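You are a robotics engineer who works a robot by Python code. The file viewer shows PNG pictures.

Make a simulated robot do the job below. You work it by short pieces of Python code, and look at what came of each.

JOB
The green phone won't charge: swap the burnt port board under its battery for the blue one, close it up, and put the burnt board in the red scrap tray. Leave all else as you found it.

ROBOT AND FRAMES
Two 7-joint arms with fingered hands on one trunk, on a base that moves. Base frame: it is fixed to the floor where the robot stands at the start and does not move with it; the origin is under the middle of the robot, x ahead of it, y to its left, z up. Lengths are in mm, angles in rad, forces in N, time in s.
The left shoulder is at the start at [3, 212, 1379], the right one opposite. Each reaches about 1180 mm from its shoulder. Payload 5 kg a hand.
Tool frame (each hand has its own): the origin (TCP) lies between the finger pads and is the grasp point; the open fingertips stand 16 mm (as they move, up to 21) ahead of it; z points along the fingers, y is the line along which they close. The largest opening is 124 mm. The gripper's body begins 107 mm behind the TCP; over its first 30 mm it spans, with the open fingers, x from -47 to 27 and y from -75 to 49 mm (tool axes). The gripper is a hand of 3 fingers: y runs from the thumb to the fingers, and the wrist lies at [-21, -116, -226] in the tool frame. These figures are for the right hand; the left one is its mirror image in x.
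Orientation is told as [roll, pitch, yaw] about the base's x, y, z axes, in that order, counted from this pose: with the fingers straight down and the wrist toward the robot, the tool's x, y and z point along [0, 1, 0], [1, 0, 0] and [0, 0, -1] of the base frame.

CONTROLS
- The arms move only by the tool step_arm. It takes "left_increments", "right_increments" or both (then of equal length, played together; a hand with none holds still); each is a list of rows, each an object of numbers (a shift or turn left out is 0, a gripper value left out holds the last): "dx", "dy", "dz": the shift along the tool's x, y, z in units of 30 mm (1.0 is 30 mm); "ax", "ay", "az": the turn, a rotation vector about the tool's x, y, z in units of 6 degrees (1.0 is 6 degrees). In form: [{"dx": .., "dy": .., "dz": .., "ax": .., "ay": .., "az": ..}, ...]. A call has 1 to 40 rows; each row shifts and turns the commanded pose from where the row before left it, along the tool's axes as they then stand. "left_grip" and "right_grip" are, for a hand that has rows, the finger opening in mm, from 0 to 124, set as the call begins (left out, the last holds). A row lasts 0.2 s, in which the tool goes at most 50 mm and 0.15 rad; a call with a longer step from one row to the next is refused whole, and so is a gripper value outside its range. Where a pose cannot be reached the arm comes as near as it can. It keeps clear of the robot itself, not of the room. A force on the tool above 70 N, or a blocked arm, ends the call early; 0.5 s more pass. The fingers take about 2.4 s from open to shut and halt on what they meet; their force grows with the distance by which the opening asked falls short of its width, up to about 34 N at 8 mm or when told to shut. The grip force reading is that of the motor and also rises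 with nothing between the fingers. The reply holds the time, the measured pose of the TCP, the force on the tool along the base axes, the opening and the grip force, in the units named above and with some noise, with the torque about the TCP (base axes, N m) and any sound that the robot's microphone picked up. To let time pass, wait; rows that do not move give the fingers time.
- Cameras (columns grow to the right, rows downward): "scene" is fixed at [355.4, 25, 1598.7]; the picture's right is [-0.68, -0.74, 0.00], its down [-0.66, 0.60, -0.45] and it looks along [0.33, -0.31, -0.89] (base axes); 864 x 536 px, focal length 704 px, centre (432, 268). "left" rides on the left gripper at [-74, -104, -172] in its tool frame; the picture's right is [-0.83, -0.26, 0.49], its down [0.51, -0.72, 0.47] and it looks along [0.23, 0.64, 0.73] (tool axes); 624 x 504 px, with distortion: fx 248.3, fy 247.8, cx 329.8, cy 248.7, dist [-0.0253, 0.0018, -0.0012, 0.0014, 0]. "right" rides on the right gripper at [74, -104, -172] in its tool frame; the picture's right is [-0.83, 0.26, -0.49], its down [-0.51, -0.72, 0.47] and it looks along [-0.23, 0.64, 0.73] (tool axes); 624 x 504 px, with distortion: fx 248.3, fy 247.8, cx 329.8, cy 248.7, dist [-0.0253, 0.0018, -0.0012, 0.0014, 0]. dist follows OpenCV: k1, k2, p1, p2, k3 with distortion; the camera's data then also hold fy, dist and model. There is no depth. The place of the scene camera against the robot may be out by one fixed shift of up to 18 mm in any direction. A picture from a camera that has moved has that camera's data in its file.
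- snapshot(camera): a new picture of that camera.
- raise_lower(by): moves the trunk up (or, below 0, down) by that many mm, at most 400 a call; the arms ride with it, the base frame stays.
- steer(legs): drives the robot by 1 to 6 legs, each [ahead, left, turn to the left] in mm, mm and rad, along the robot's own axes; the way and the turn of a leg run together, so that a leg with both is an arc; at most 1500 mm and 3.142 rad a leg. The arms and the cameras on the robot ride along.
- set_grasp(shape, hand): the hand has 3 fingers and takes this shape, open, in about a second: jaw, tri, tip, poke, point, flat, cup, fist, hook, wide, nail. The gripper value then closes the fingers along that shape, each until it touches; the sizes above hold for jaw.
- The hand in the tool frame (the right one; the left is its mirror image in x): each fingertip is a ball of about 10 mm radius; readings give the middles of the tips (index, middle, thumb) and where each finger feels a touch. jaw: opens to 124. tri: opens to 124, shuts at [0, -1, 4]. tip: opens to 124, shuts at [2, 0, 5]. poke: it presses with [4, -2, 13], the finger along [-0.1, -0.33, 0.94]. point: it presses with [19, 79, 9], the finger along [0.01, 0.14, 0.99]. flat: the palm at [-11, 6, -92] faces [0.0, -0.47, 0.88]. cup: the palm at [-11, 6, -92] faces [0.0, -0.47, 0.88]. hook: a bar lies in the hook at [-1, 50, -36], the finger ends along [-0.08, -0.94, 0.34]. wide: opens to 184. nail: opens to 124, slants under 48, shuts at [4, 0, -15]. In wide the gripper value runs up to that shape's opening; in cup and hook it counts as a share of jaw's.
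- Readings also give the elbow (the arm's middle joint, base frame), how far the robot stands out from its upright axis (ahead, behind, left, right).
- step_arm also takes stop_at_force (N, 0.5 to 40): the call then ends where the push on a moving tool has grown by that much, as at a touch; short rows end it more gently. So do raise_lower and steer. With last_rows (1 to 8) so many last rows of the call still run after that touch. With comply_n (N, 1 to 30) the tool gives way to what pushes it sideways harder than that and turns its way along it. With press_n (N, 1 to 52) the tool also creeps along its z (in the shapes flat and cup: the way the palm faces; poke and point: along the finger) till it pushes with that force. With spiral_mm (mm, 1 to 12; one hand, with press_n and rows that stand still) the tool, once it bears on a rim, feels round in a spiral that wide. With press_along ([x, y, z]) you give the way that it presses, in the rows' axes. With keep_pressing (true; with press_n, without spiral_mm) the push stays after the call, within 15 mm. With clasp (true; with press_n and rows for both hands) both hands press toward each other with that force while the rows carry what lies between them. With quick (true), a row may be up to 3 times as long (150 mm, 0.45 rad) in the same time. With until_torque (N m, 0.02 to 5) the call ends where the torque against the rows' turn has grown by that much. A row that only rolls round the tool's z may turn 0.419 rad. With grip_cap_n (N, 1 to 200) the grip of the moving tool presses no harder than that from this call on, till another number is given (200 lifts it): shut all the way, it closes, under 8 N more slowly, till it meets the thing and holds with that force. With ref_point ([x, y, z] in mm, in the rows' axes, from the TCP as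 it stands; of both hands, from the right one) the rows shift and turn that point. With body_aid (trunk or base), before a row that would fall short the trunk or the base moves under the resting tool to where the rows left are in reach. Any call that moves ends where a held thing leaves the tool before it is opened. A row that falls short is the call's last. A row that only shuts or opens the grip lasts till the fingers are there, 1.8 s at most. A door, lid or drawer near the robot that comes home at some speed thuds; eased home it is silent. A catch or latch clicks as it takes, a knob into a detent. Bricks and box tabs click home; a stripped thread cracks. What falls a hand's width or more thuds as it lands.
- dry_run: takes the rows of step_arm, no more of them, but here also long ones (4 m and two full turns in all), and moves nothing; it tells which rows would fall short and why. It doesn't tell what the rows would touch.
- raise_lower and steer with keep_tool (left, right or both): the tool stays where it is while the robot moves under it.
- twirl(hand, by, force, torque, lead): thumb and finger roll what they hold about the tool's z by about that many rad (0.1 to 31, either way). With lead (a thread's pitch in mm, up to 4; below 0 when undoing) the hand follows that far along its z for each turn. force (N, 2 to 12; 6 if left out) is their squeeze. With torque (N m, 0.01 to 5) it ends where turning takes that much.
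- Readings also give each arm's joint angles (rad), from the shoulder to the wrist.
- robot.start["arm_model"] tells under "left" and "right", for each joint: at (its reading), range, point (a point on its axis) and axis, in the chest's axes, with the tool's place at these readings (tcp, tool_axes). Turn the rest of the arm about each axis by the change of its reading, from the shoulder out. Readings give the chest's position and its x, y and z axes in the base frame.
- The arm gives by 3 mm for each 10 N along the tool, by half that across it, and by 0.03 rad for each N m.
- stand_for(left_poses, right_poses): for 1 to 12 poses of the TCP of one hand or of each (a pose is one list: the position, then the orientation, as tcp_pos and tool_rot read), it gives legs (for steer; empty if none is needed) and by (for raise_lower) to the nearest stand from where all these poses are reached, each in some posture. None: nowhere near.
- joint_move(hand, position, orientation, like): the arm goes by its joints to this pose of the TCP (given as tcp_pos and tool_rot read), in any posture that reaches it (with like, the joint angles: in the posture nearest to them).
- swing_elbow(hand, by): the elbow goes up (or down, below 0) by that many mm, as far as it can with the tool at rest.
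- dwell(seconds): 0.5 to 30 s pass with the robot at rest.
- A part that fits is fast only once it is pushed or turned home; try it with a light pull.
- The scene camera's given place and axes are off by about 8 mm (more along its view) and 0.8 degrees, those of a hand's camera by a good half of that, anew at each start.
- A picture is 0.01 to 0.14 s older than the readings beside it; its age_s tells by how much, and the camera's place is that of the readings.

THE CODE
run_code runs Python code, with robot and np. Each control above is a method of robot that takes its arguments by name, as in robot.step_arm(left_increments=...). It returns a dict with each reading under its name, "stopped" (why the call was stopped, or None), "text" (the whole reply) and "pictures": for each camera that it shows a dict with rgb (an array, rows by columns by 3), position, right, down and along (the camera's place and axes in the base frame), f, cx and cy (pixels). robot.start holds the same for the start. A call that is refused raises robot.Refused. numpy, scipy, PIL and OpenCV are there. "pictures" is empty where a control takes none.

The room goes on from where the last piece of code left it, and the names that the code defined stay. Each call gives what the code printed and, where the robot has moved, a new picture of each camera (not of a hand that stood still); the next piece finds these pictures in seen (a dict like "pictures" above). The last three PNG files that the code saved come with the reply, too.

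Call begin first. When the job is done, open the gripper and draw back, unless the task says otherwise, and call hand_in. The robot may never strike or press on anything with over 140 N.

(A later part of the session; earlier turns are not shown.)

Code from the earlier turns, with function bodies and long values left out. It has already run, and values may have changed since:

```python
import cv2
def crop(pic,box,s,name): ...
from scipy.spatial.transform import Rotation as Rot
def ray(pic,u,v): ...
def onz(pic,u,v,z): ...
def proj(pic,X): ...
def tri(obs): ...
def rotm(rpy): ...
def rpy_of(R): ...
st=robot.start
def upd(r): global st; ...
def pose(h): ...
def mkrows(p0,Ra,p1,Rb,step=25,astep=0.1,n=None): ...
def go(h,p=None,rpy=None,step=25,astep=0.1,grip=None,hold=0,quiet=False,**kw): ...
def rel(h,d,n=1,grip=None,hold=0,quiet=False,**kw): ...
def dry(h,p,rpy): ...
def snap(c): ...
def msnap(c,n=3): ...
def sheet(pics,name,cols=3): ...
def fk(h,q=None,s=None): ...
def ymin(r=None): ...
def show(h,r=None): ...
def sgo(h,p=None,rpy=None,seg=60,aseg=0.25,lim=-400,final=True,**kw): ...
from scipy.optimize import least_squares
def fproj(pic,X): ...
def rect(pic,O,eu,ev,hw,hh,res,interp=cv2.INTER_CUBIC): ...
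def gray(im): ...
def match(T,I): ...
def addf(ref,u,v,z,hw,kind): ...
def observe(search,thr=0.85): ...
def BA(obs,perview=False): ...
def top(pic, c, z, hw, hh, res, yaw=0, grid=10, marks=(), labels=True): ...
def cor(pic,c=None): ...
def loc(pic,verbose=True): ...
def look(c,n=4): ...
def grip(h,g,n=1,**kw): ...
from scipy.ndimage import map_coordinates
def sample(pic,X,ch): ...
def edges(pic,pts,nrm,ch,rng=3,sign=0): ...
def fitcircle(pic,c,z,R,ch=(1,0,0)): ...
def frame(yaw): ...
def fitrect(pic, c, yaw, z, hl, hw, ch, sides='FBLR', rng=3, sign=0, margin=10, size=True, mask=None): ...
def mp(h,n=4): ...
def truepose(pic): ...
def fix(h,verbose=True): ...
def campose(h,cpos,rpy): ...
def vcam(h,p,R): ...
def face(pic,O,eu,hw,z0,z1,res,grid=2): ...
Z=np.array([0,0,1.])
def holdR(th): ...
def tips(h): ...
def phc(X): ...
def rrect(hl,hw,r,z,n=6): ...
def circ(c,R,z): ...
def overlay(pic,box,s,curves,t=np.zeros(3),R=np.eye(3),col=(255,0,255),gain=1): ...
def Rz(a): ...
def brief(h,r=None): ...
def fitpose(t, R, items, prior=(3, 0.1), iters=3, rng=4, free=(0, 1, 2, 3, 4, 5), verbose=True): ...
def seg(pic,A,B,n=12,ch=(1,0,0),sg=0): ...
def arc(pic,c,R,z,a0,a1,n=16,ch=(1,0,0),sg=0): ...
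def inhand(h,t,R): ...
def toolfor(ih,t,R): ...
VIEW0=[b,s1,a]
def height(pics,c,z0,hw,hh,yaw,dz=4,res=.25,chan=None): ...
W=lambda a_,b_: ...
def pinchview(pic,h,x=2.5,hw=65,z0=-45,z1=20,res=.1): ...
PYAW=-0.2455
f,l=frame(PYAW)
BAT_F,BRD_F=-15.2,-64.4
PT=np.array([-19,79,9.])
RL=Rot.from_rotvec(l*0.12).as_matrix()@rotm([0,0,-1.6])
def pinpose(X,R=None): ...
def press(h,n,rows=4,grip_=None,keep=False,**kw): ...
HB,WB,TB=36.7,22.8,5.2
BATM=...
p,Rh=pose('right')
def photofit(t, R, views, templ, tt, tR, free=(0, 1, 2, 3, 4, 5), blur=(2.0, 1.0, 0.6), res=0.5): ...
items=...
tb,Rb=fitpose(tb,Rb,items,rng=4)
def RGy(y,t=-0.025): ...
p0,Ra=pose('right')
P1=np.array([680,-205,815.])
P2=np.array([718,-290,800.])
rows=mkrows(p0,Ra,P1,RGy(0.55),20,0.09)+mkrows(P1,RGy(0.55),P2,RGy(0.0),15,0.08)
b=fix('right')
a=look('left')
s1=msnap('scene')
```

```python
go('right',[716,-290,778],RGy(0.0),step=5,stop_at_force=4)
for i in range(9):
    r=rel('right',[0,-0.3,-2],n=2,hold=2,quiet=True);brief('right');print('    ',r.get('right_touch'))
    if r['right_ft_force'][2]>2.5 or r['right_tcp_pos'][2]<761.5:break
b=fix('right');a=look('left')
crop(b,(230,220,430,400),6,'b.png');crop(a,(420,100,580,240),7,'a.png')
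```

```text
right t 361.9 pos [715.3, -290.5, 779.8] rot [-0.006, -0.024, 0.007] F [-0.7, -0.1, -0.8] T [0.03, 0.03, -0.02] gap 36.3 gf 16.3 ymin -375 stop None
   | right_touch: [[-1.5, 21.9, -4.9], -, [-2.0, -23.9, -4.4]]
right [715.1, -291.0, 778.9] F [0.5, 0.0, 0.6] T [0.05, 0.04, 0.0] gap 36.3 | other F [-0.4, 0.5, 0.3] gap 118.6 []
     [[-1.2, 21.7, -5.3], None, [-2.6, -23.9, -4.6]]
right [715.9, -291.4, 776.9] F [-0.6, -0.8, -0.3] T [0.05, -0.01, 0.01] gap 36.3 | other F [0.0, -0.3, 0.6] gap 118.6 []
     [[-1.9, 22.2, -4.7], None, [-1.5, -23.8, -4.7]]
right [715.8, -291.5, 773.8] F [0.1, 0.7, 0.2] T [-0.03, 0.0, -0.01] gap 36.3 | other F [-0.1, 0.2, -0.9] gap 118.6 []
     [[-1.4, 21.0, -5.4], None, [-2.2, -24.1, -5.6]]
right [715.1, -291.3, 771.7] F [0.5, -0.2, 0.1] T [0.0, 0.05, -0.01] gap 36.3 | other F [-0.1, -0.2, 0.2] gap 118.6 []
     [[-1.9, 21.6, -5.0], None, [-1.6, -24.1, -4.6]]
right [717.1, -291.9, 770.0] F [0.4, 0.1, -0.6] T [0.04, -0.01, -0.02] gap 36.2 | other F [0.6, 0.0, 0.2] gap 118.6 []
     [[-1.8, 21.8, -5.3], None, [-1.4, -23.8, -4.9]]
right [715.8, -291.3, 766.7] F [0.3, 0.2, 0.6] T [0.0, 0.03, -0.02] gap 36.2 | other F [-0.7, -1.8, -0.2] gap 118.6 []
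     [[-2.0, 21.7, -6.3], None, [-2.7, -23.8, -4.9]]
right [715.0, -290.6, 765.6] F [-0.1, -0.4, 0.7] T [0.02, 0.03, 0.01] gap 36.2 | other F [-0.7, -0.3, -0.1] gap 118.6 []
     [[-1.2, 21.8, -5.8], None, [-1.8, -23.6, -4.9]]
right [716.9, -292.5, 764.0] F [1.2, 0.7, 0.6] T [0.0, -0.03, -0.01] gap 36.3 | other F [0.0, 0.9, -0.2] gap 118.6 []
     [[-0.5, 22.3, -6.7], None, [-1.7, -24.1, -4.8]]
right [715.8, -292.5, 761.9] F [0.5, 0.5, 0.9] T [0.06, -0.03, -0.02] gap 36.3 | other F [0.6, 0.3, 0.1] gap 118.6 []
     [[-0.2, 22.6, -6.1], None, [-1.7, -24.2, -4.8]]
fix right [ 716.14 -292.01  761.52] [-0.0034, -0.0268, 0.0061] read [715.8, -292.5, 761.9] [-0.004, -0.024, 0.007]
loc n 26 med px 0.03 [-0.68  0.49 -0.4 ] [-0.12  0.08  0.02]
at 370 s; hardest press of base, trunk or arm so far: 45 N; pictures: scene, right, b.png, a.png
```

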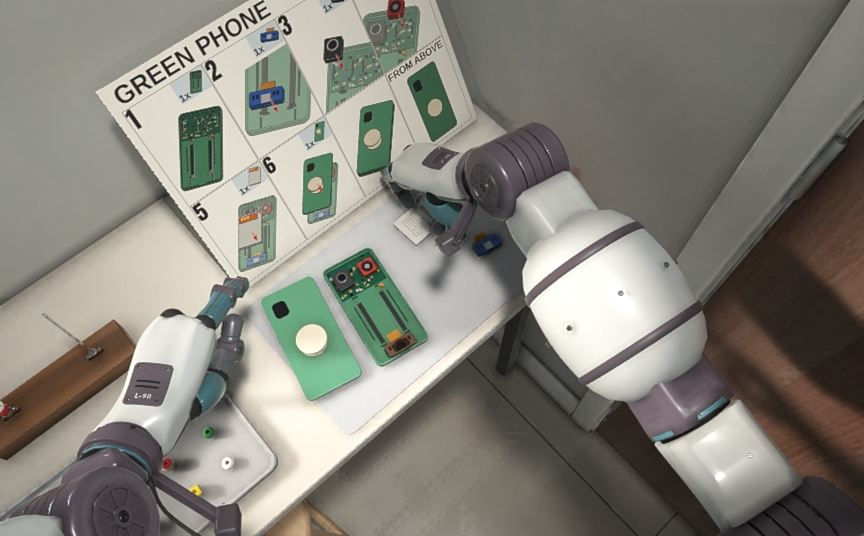

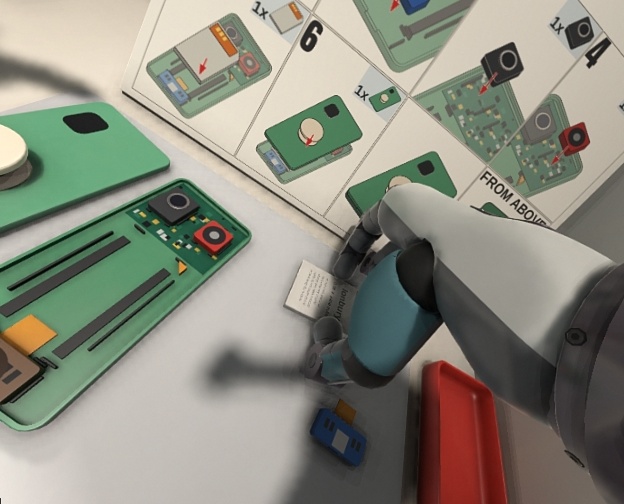

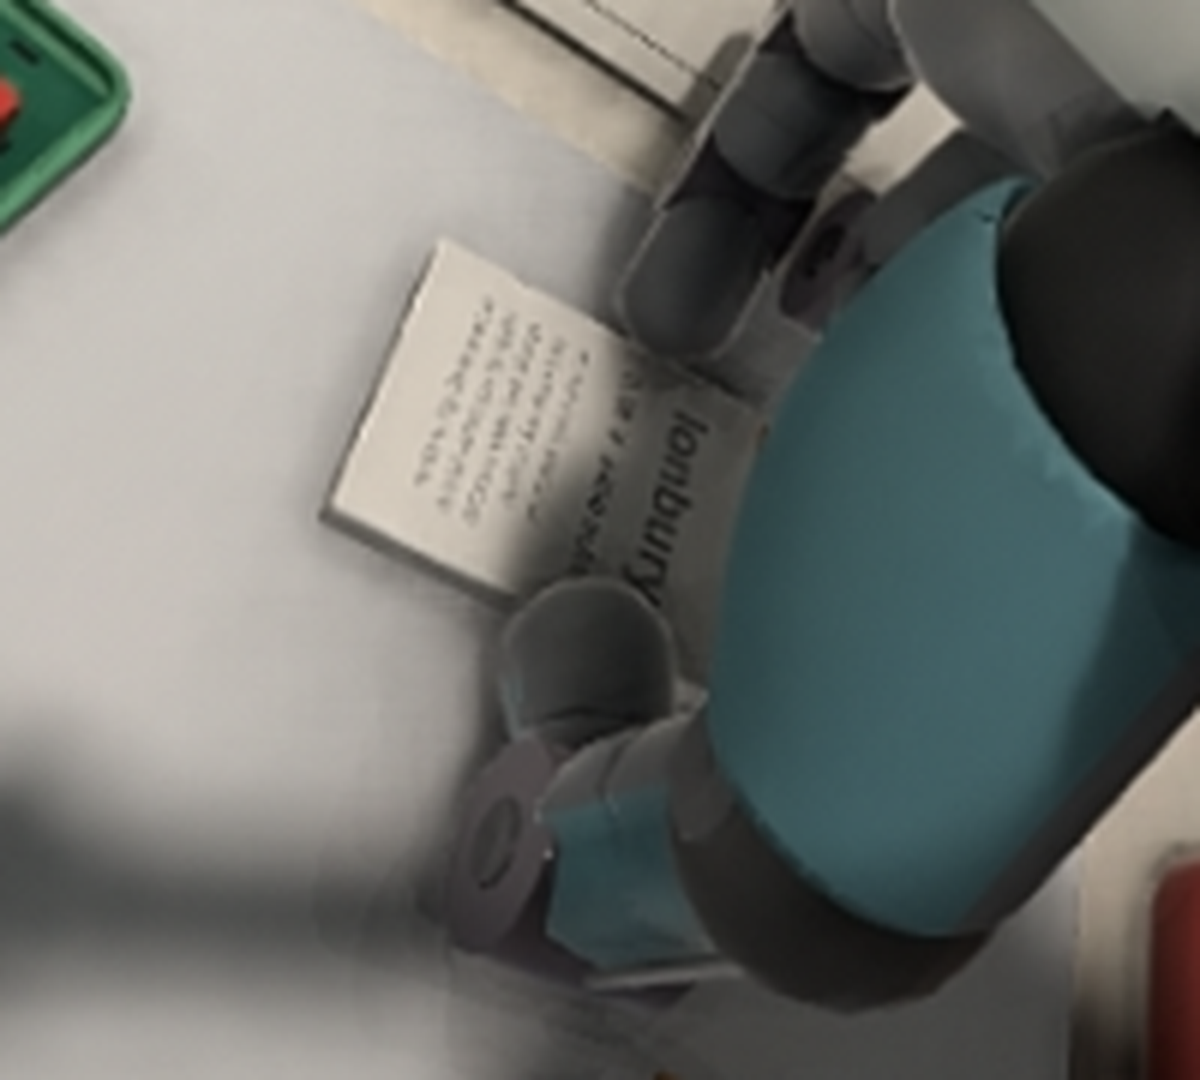

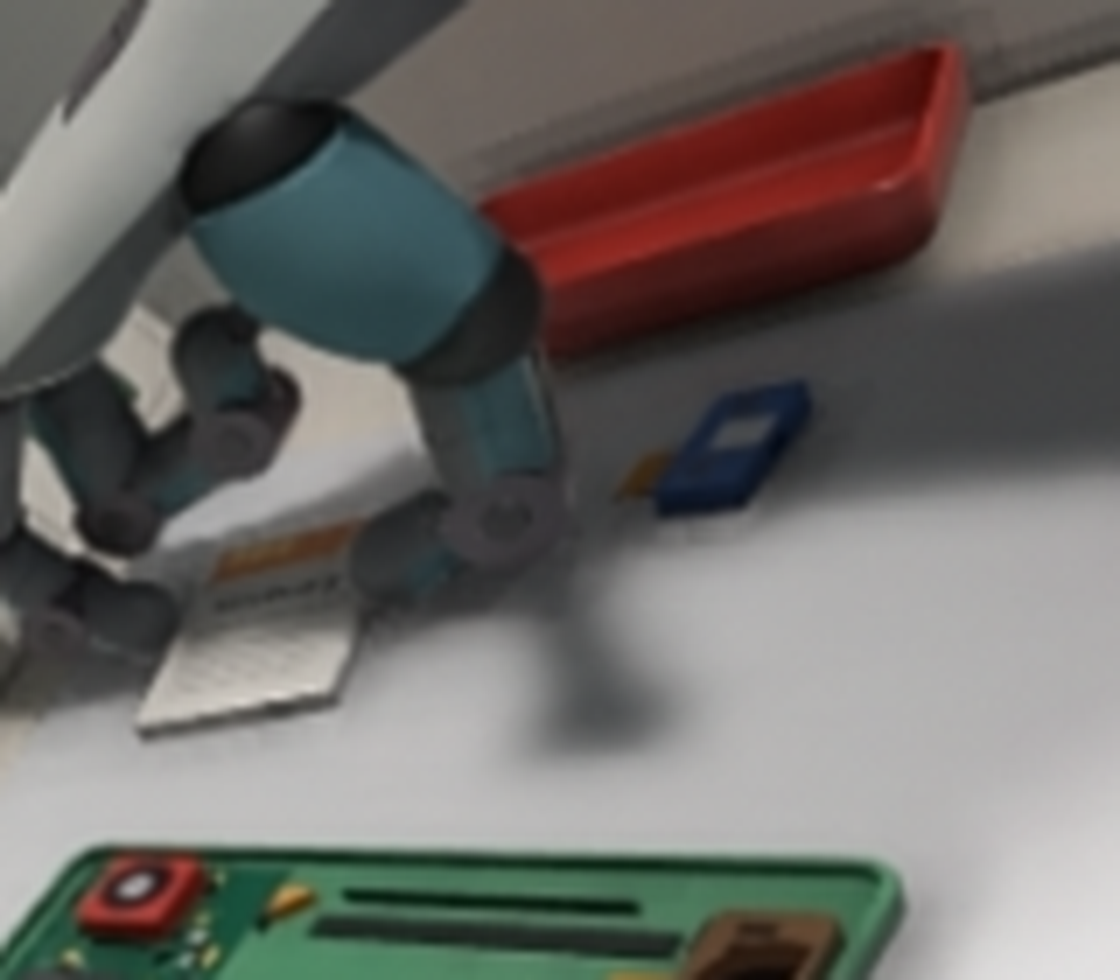

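```python
for i in range(3):
    r=rel('right',[0,0,-1],n=1,hold=3,quiet=True);brief('right');print('    ',r.get('right_touch'))
    if r['right_ft_force'][2]>1.8:break
r=grip('right',46,4);brief('right')
rel('right',[0,0,30],n=6)
sgo('right',[690,-275,815],[0,0,-0.25])
b=fix('right');s1=msnap('scene',5);a=look('left');VIEW1=[b,s1,a]
for v in (b,s1): print('body',fitrect(v,W(0,5),-0.17,768,76.4,36.75,(1,0,0),margin=10,rng=4,sign=1))
sheet([top(p_,W(0,5),766,50,85,0.14,-0.17) for p_ in (b,s1)],'a.png',2)
```

```text
right [715.6, -292.3, 760.5] F [-0.7, -0.2, 0.1] T [0.03, -0.01, -0.03] gap 36.3 | other F [0.3, 0.0, 0.7] gap 118.6 []
     [[0.7, 22.6, -6.0], None, [-1.9, -23.4, -5.2]]
right [716.0, -291.9, 760.2] F [-0.7, -0.6, 3.2] T [0.06, -0.05, 0.0] gap 36.3 | other F [0.4, 0.0, -0.2] gap 118.6 []
     [[0.1, 22.1, -5.7], None, [-1.6, -23.7, -5.4]]
right [717.1, -292.0, 759.5] F [1.2, 0.2, 0.5] T [-0.01, 0.01, -0.02] gap 46.4 | other F [-0.7, 0.1, 1.4] gap 118.6 []
right t 375.1 pos [715.1, -292.2, 789.4] rot [-0.005, -0.027, 0.005] F [0.5, 0.3, 0.3] T [-0.02, -0.01, 0.04] gap 46.4 gf 0.1 ymin -375 stop None
right t 377.0 pos [690.4, -274.9, 814.9] rot [-0.002, 0.001, -0.249] F [0.6, 0.8, -0.1] T [0.0, -0.02, 0.0] gap 46.4 gf 0.1 ymin -336 stop None
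fix right [ 690.45 -274.61  815.41] [-0.0023, 0.001, -0.2502] read [690.4, -274.9, 814.9] [-0.002, 0.001, -0.249]
loc n 26 med px 0.03 [-0.87  0.41 -0.37] [-0.11  0.08  0.03]
body (array([ 662.22, -155.26]), np.float64(-0.2021), np.float64(78.68), np.float64(35.99), 'mad 0.07')
body (array([ 664.95, -154.33]), np.float64(-0.2024), np.float64(77.14), np.float64(37.05), 'mad 0.10')
at 377 s; hardest press of base, trunk or arm so far: 45 N; pictures: scene, right, a.png
```

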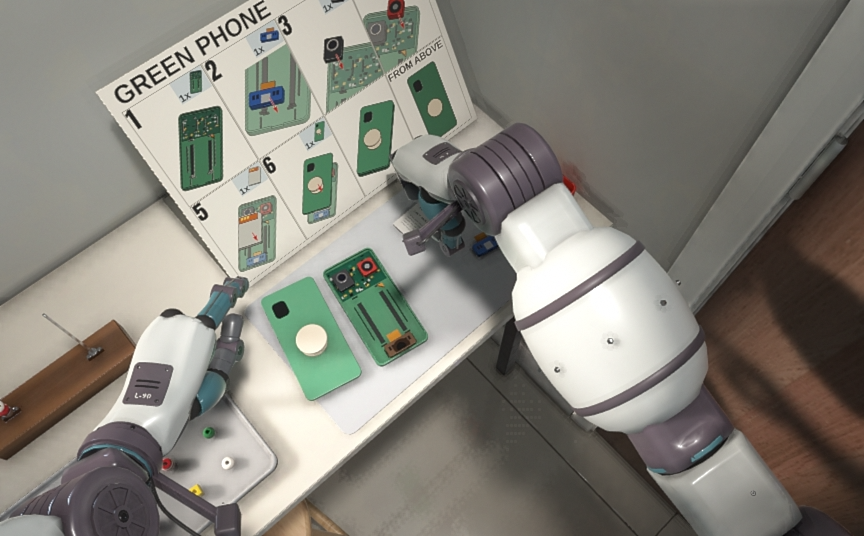

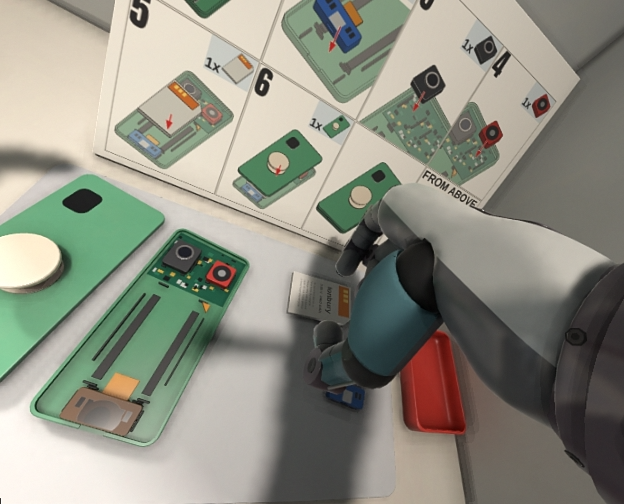

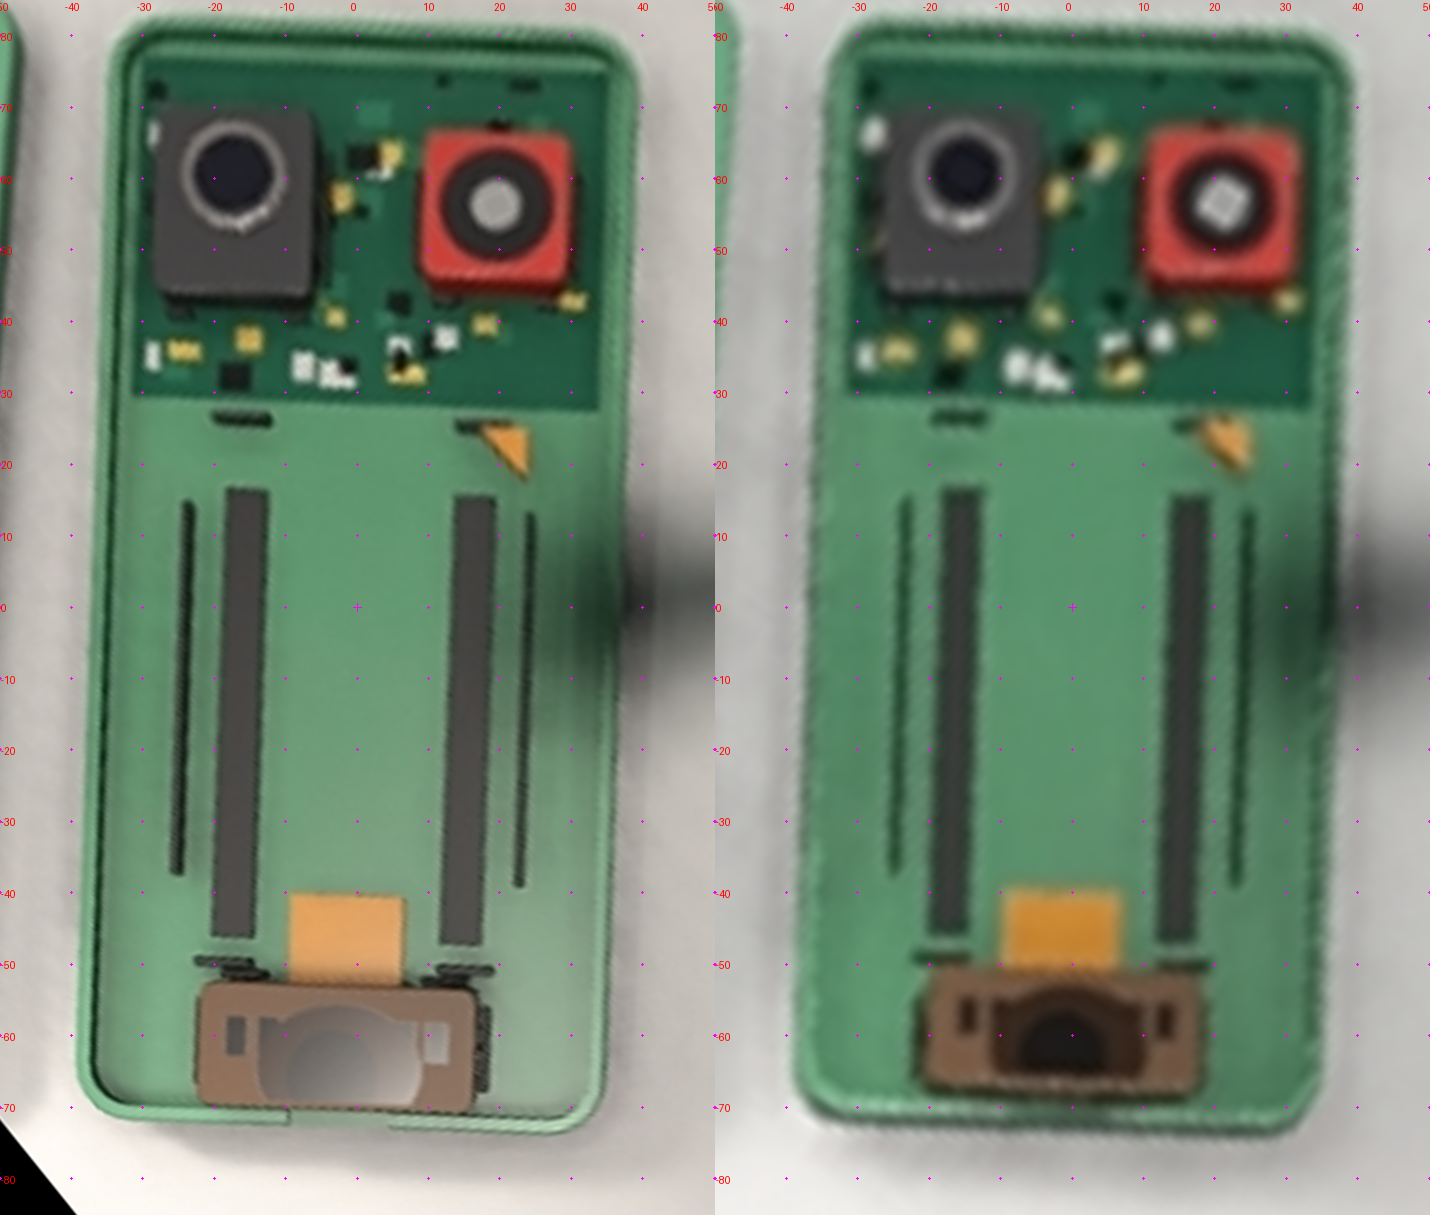

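```python
REFB=VIEW0[0];RT=np.array([660.7,-158.95,0]);RR=Rz(-0.2455)
def bodyfit(views,t,yaw,ref=None,free=(0,1,5),blur=(1.5,0.7)):
    # views: (pic,(f0,f1,l0,l1),z)
    refp,rt,rR=ref
    t=np.array([t[0],t[1],0.]);R=Rz(yaw);res=.4
    for bl in blur:
        dat=[]
        for pic,(f0,f1,l0,l1),z in views:
            F_,L_=np.meshgrid(np.arange(f0,f1,res),np.arange(l0,l1,res),indexing='ij');X=np.stack([F_,L_,0*F_+z],-1)
            def samp(q,img,t,R,X=X):
                uv=fproj(q,X@R.T+t);v=map_coordinates(img,[uv[...,1],uv[...,0]],order=1,mode='nearest')
                v=np.log(v+15).astype(np.float32);v=cv2.GaussianBlur(v,(0,0),bl/res)-cv2.GaussianBlur(v,(0,0),4*bl/res);return (v/v.std()).ravel()
            gi=lambda p_:p_['rgb'].astype(float)@[.3,.4,.3]
            dat.append((cor(pic),gi(pic),samp(cor(refp),gi(refp),rt,rR),samp))
        def rs(x):
            y=np.zeros(6);y[list(free)]=x;R2=Rot.from_rotvec(y[3:]/50).as_matrix()@R
            return np.concatenate([sm(q,img,t+y[:3],R2)-T for q,img,T,sm in dat]+[y*.3])
        r=least_squares(rs,np.zeros(len(free)),jac=lambda x:np.stack([(rs(x+e*.1)-rs(x-e*.1))/.2 for e in np.eye(len(free))],1),loss='soft_l1',max_nfev=25)
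        y=np.zeros(6);y[list(free)]=r.x;t=t+y[:3];R=Rot.from_rotvec(y[3:]/50).as_matrix()@R
    yaw=Rot.from_matrix(R).as_euler('xyz')[2];print('fit',t,'yaw %.4f rms %.2f'%(yaw,r.fun.std()));return t,yaw
for v in (b,s1):
    t_,y_=bodyfit([(v,(26,36,-30,30),765.5),(v,(42,61,-25,28),772),(v,(-71,-57,-18,18),772.1)],[665,-155],-0.202,(REFB,RT,RR))
    if v is b: PH,PYAW=t_,y_
f,l=frame(PYAW);GY=PYAW+np.pi/2
REF1=(b,PH.copy(),Rz(PYAW))
grip('right',27,3);print(st['right_fingertips'],st['right_finger_gap'])
RG=RGy(PYAW,-0.04)
PIN=np.array([4.0,-0.5,-15.3])
PB=pinpose(W(BRD_F,0)+Z*778.5);print(PB)
sgo('right',PB+Z*45,RG)
b=fix('right')
PC=W(24,5)+Z*765.5;PL=PC-RL@PT
sgo('left',PL+Z*90+30*l,RL)
sgo('left',PL+Z*25,RL,stop_at_force=3.5)
a=fix('left');print(phc(tips('left')))
```

```text
fit [ 665.01 -154.87    0.  ] yaw -0.2037 rms 0.13
fit [ 665.16 -155.1     0.  ] yaw -0.1987 rms 0.70
[[4.6, 22.7, -14.5], [-12.7, -4.1, -57.6], [2.8, -23.2, -16.1]] 27.3
[ 602.22 -145.99  763.23]
right t 382.1 pos [603.6, -144.6, 809.7] rot [0.002, -0.043, -0.207] F [0.0, 0.2, -0.2] T [0.0, -0.01, 0.0] gap 27.1 gf 0.0 ymin -270 stop None
fix right [ 602.27 -144.23  809.33] [0.0016, -0.0435, -0.2075] read [603.6, -144.6, 809.7] [0.002, -0.043, -0.207]
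left t 387.8 pos [718.3, -46.3, 862.3] rot [-0.121, 0.024, -1.594] F [-0.8, 0.8, -0.3] T [0.02, 0.01, -0.02] gap 118.6 gf 0.2 ymin -271 stop None
left t 391.8 pos [710.1, -78.5, 800.3] rot [-0.122, 0.022, -1.604] F [0.2, -0.1, 0.4] T [-0.03, 0.05, 0.0] gap 118.6 gf 0.1 ymin -271 stop None
fix left [709.93 -77.76 799.94] [-0.1213, 0.0251, -1.6032] read [710.1, -78.5, 800.3] [-0.122, 0.022, -1.604]
[[ 23.58   5.59 800.73]
 [ 48.94  94.58 866.95]
 [ 15.91  43.27 835.39]]
at 392 s; hardest press of base, trunk or arm so far: 45 N; pictures: scene, right, left
```

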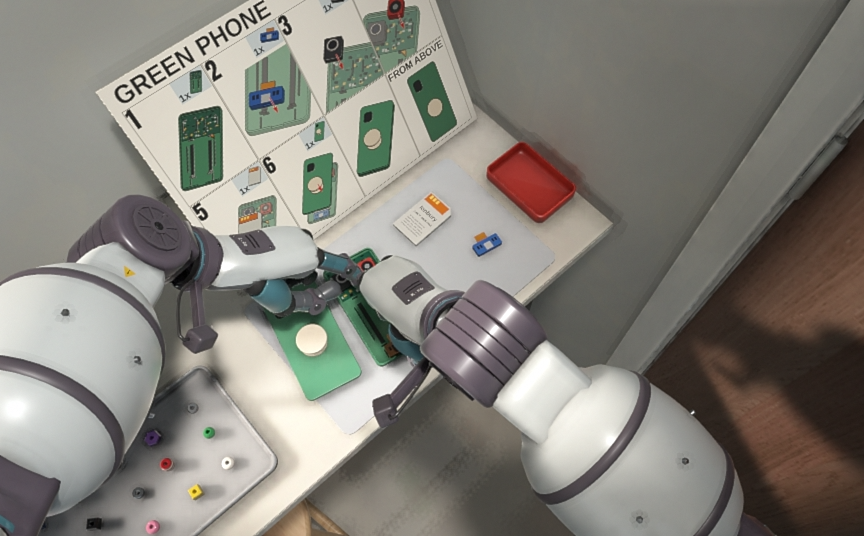

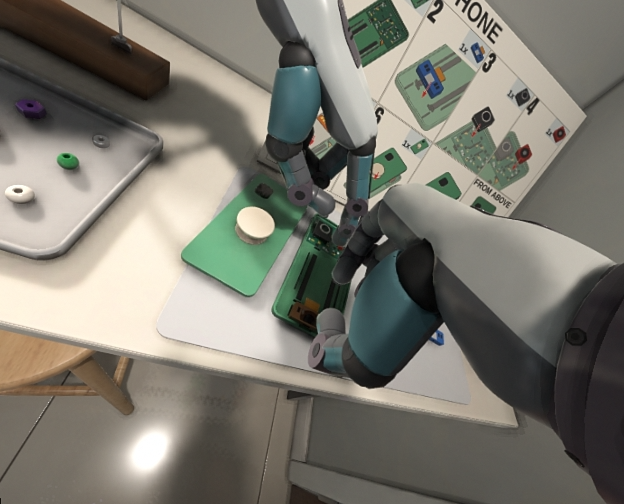

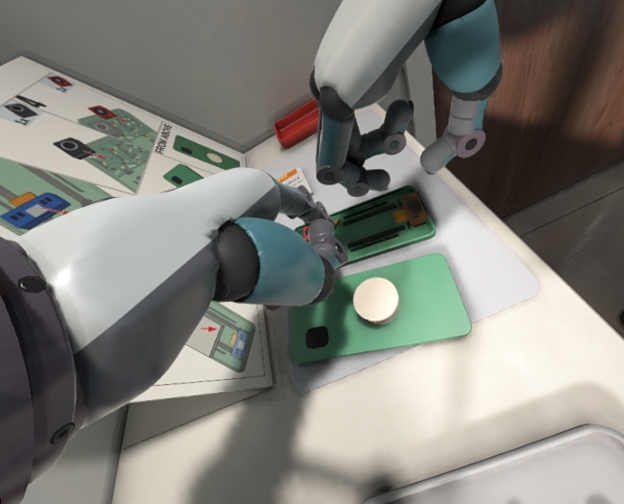

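```python
rel('left',[0,0,-18],n=6,stop_at_force=4)
rel('left',[0,0,-10],n=12,stop_at_force=3.5)
press('left',12,6,keep=True)
a=fix('left');print(phc(tips('left')))
grip('right',17,3);print(st['right_fingertips'],st['right_finger_gap'])
PB=pinpose(W(BRD_F,0)+Z*780.4)
go('right',PB+Z*12,RG,step=6,stop_at_force=4);b=fix('right');print(phc(tips('right')))
t_,y_=bodyfit([(b,(-45,-5,5,30),766),(b,(-71,-57,8,22),772.1)],PH,PYAW,REF1)
a=look('left')
crop(a,(330,130,500,280),7,'a.png');crop(b,(250,240,390,380),7,'b.png')
```

```text
left t 393.7 pos [709.3, -78.5, 779.7] rot [-0.123, 0.024, -1.604] F [0.0, 0.2, -0.3] T [0.04, -0.01, 0.05] gap 118.6 gf 0.1 ymin -271 stop None
left t 396.9 pos [710.7, -77.8, 773.9] rot [-0.125, 0.019, -1.603] F [-0.4, -0.1, 1.9] T [-0.15, 0.07, 0.01] gap 0.2 gf 0.1 ymin -271 stop stopped in row 12 (left hand): the force on the tool changed by as much as was asked; the commanded pose now lies on the row's line, as far along as the tool got
   | left_touch: [[-18.3, 77.2, 8.1], -, -]
left t 398.4 pos [709.3, -77.3, 769.1] rot [-0.127, -0.007, -1.604] F [1.2, 2.9, 11.4] T [-0.97, 0.23, -0.01] gap 118.9 gf 0.1 ymin -270 stop None
   | left_touch: [[-14.3, 84.5, 7.4], -, -]
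fix left [709.11 -76.89 770.18] [-0.1257, -0.0042, -1.6022] read [709.3, -77.3, 769.1] [-0.127, -0.007, -1.604]
[[ 23.1    5.18 774.19]
 [ 47.9   97.26 836.88]
 [ 14.95  45.01 806.83]]
[[5.0, 17.3, -13.6], [-13.0, -3.6, -55.7], [2.9, -20.4, -16.6]] 16.5
right t 402.4 pos [600.9, -144.9, 778.3] rot [0.0, -0.042, -0.209] F [-0.4, -1.0, 0.1] T [-0.05, 0.01, 0.0] gap 16.5 gf 0.1 ymin -267 stop None
   | left_touch: [[-15.0, 83.3, 6.9], -, -]
fix right [ 600.74 -145.15  778.03] [0.0012, -0.0435, -0.2082] read [600.9, -144.9, 778.3] [0.0, -0.042, -0.209]
[[-48.2    1.43 792.38]
 [-70.99 -16.52 833.51]
 [-86.    -0.51 793.73]]
fit [ 664.95 -155.43    0.  ] yaw -0.1961 rms 0.71
loc n 10 med px 0.04 [-0.89 -0.3   0.56] [-0.19  0.03 -0.04]
at 402 s; hardest press of base, trunk or arm so far: 45 N; pictures: scene, right, left, a.png, b.png
```

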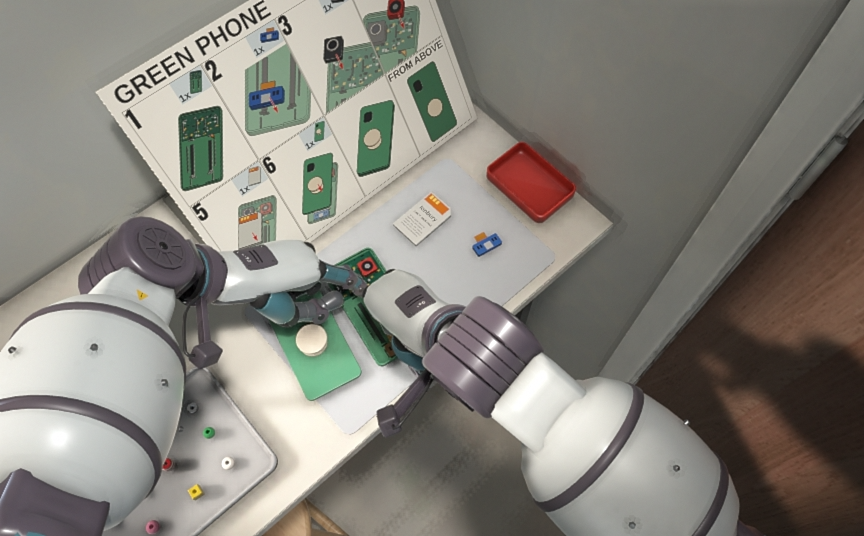

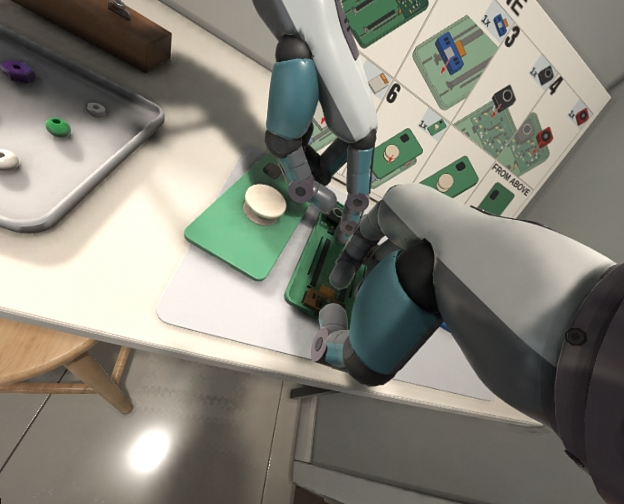

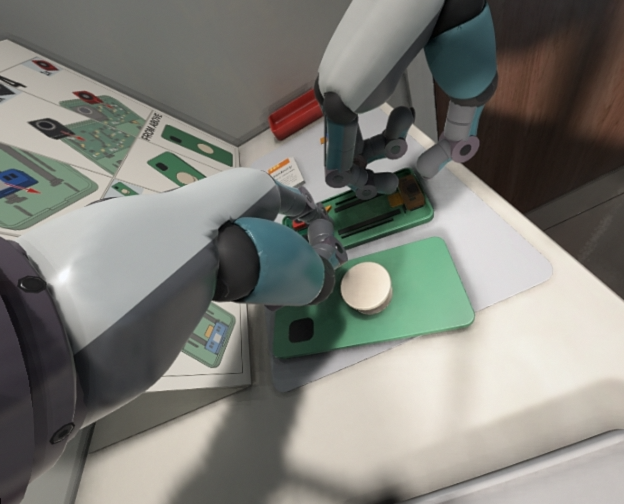

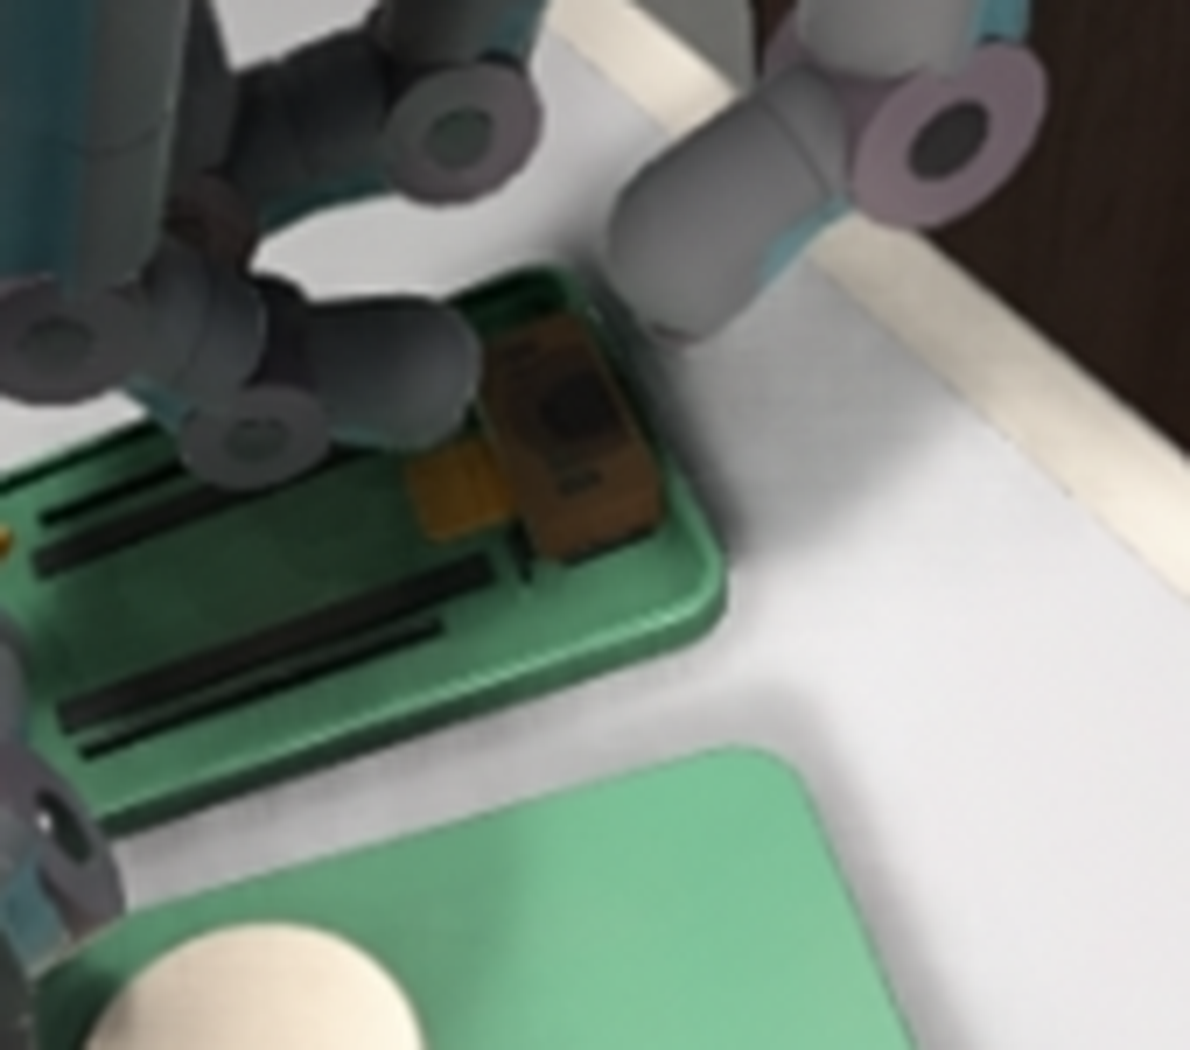

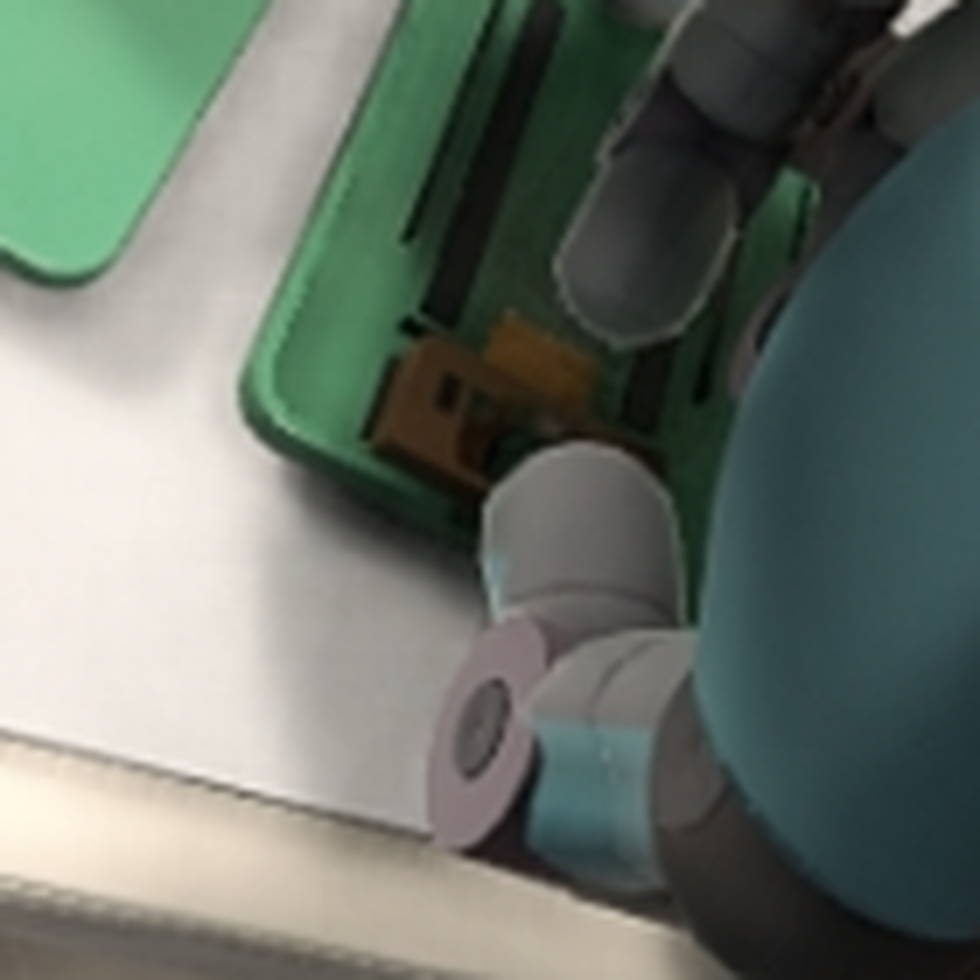

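```python
def mid(h):
    T=tips(h);return (T[0]+T[2])/2
def trim(h,target,getter,n=3,tol=0.45,gain=0.9,**kw):
    for i in range(n):
        pic=fix(h,False);e=np.array(target)-getter()
        print('  err',e,'F',st[h+'_ft_force'])
        if np.abs(e).max()<tol: return pic
        rel(h,e*gain,n=max(1,int(np.ceil(np.linalg.norm(e)/2))),hold=2,quiet=True,**kw)
        if st['stopped']:print(st['stopped'])
    pic=fix(h,False);print('  err',np.array(target)-getter(),'F',st[h+'_ft_force'],st.get(h+'_touch'));return pic
trim('right',W(BRD_F-0.3,0)+Z*786,lambda:mid('right'),n=2)
b=trim('right',W(BRD_F-0.3,0)+Z*780.6,lambda:mid('right'),n=3);print(phc(tips('right')));brief('right')
a=look('left')
crop(a,(350,140,480,250),9,'a.png')
```

```text
err [ 2.26 -0.94 -7.05] F [-0.4, -1.0, 0.1]
  err [ 0.71  0.62 -0.36] F [0.1, -0.1, 1.1]
  err [-0.33  0.16 -0.08] F [0.3, -0.8, -0.3] None
  err [-0.32  0.16 -5.48] F [0.3, -0.8, -0.3]
  err [ 0.46  0.16 -1.11] F [0.4, -0.5, 0.0]
  err [-0.12 -0.24 -0.07] F [0.8, -0.2, 0.2]
[[-45.73   1.24 779.98]
 [-68.49 -16.75 821.11]
 [-83.53  -0.73 781.35]]
right [603.12, -145.84, 765.64] F [0.8, -0.2, 0.2] T [-0.03, 0.01, 0.03] gap 16.5 | other F [0.6, 1.3, 12.0] gap 0.1 []
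loc n 10 med px 0.03 [-0.73 -0.2   0.77] [-0.17 -0.   -0.05]
at 406 s; hardest press of base, trunk or arm so far: 45 N; pictures: scene, right, a.png
```

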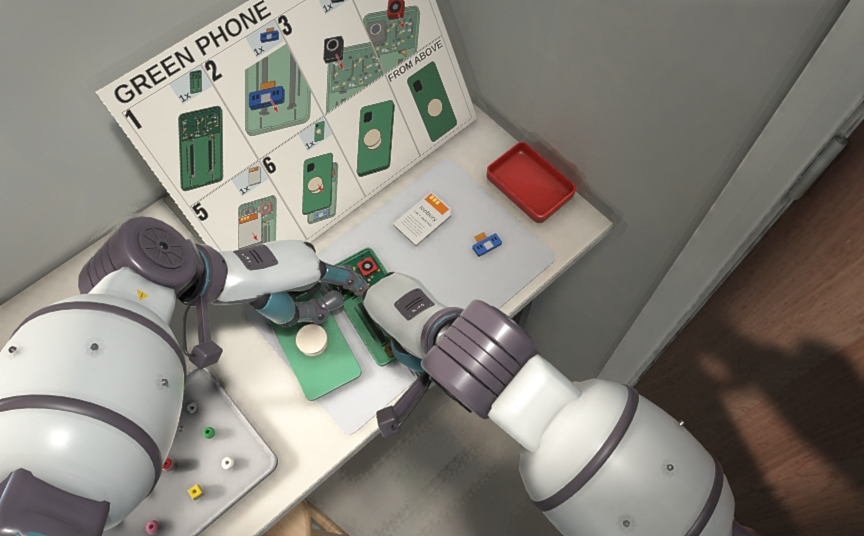

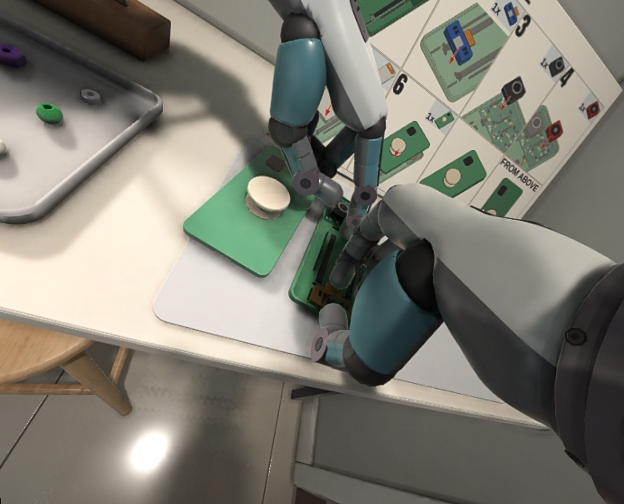

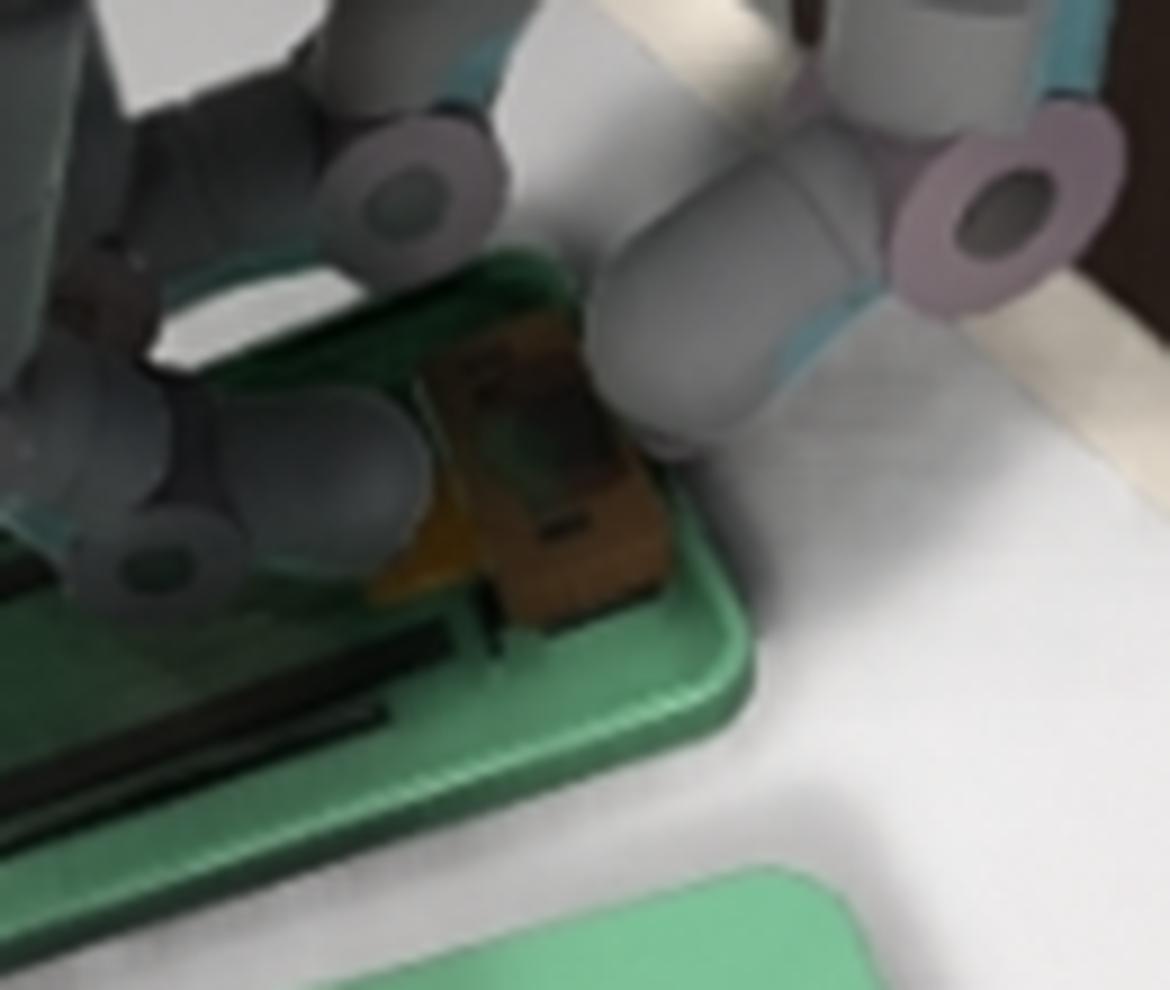

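```python
rel('right',[0,0,-0.9],n=1,hold=2)
r=grip('right',0,6,grip_cap_n=6);show('right');print(st['right_fingertips'])
r=grip('right',0,4,grip_cap_n=16);show('right');print(st['right_fingertips'])
b=fix('right');print(phc(tips('right')));SEAT=(pose('right'),PH.copy(),PYAW,b)
for i in range(10):
    r=rel('right',[0,0,0.7],n=1,hold=3,quiet=True);e=brief('right');print('    ',r.get('right_touch'))
    if e or r['right_ft_force'][2]<-8:break
b=fix('right');a=look('left')
crop(a,(350,140,480,250),9,'a.png');crop(b,(270,250,390,360),9,'b.png')
```

```text
right t 407.1 pos [603.0, -144.5, 764.1] rot [0.0, -0.042, -0.209] F [0.7, 0.7, 0.2] T [0.01, -0.01, 0.01] gap 16.5 gf 0.1 ymin -265 stop None
   | left_touch: [[-14.3, 83.3, 7.3], -, -]
right t 409.1 pos [602.9, -144.9, 764.3] rot [0.0, -0.042, -0.21] F [-1.5, 0.1, 0.8] T [-0.01, -0.03, -0.06] gap 9.8 gf 6.7 ymin -265 stop None
   | left_touch: [[-15.1, 83.7, 7.0], -, -]
   | right_touch: [[1.4, 6.9, -7.6], -, [-1.9, -9.7, -7.4]]
[[6.6, 13.7, -13.6], [-12.4, -4.2, -70.6], [3.0, -17.3, -16.3]]
right t 410.2 pos [602.8, -144.9, 764.6] rot [0.0, -0.042, -0.21] F [-1.6, 0.3, 0.7] T [0.05, 0.0, -0.04] gap 9.2 gf 15.7 ymin -265 stop None
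   | left_touch: [[-15.9, 82.8, 7.0], -, -]
   | right_touch: [[1.4, 7.0, -7.4], -, [-1.5, -9.9, -6.4]]
[[6.6, 13.7, -13.6], [-13.3, -3.0, -71.1], [2.7, -17.3, -15.5]]
fix right [ 602.59 -145.8   764.76] [0.0017, -0.0429, -0.209] read [602.8, -144.9, 764.6] [0.0, -0.042, -0.21]
[[-49.83   2.76 778.95]
 [-69.08 -17.13 835.64]
 [-80.9   -0.97 779.51]]
right [603.8, -146.7, 764.9] F [-0.1, 0.7, 0.2] T [0.01, 0.04, -0.04] gap 8.5 | other F [0.8, 2.0, 11.5] gap 0.0 []
     [[0.8, 7.0, -6.7], None, [-2.2, -9.7, -5.8]]
right [603.9, -146.8, 764.9] F [-1.1, 1.3, 0.1] T [0.01, 0.0, -0.02] gap 8.5 | other F [0.4, 0.4, 10.3] gap 0.0 []
     [[0.7, 6.3, -7.5], None, [-2.7, -10.4, -5.7]]
right [602.1, -146.4, 766.7] F [0.4, -0.1, -0.1] T [-0.02, 0.01, 0.0] gap 8.3 | other F [1.0, 1.0, 12.3] gap 0.0 []
     [[-0.3, 6.3, -6.1], None, [-2.4, -10.0, -5.7]]
right [602.1, -146.5, 766.8] F [0.7, 0.5, 0.8] T [-0.02, -0.01, 0.0] gap 8.3 | other F [-0.2, 1.4, 11.1] gap 118.6 []
     [[0.3, 7.3, -6.3], None, [-2.1, -10.6, -5.7]]
right [602.5, -146.7, 766.0] F [0.7, 0.1, 0.0] T [-0.01, 0.03, -0.02] gap 8.3 | other F [0.5, 1.7, 11.7] gap 118.6 []
     [[0.0, 7.2, -6.5], None, [-1.6, -10.0, -5.6]]
right [603.8, -146.8, 765.7] F [1.1, -0.3, 0.1] T [-0.02, -0.01, 0.0] gap 8.4 | other F [0.6, 2.7, 10.4] gap 118.6 []
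     [[0.5, 7.0, -5.5], None, [-2.5, -10.3, -5.8]]
right [603.9, -146.3, 769.3] F [0.2, 0.9, 0.4] T [-0.01, -0.04, 0.0] gap 8.4 | other F [0.8, 2.4, 10.8] gap 0.2 []
     [[-0.8, 6.6, -6.1], None, [-1.9, -11.2, -6.0]]
right [604.7, -144.8, 770.1] F [-0.5, 0.0, 0.1] T [0.02, -0.02, -0.01] gap 8.4 | other F [0.3, 2.0, 10.7] gap 119.1 []
     [[-0.1, 6.1, -6.3], None, [-1.9, -11.1, -6.0]]
right [604.7, -144.7, 769.9] F [-0.3, 0.0, 0.3] T [0.0, 0.0, 0.01] gap 8.4 | other F [0.8, 2.2, 11.0] gap 119.1 []
     [[-0.2, 7.4, -6.0], None, [-1.2, -10.5, -6.3]]
right [603.4, -145.4, 769.6] F [0.8, 0.3, 0.9] T [0.01, -0.03, 0.0] gap 8.4 | other F [0.4, 1.9, 11.5] gap 0.0 []
     [[0.2, 6.9, -5.6], None, [-2.3, -11.6, -6.3]]
fix right [ 602.79 -145.58  771.35] [0.0012, -0.0448, -0.1995] read [603.4, -145.4, 769.6] [0.003, -0.043, -0.201]
loc n 10 med px 0.05 [-0.28 -0.11 -0.45] [-0.13  0.02  0.04]
at 420 s; hardest press of base, trunk or arm so far: 45 N; pictures: scene, right, a.png, b.png
```

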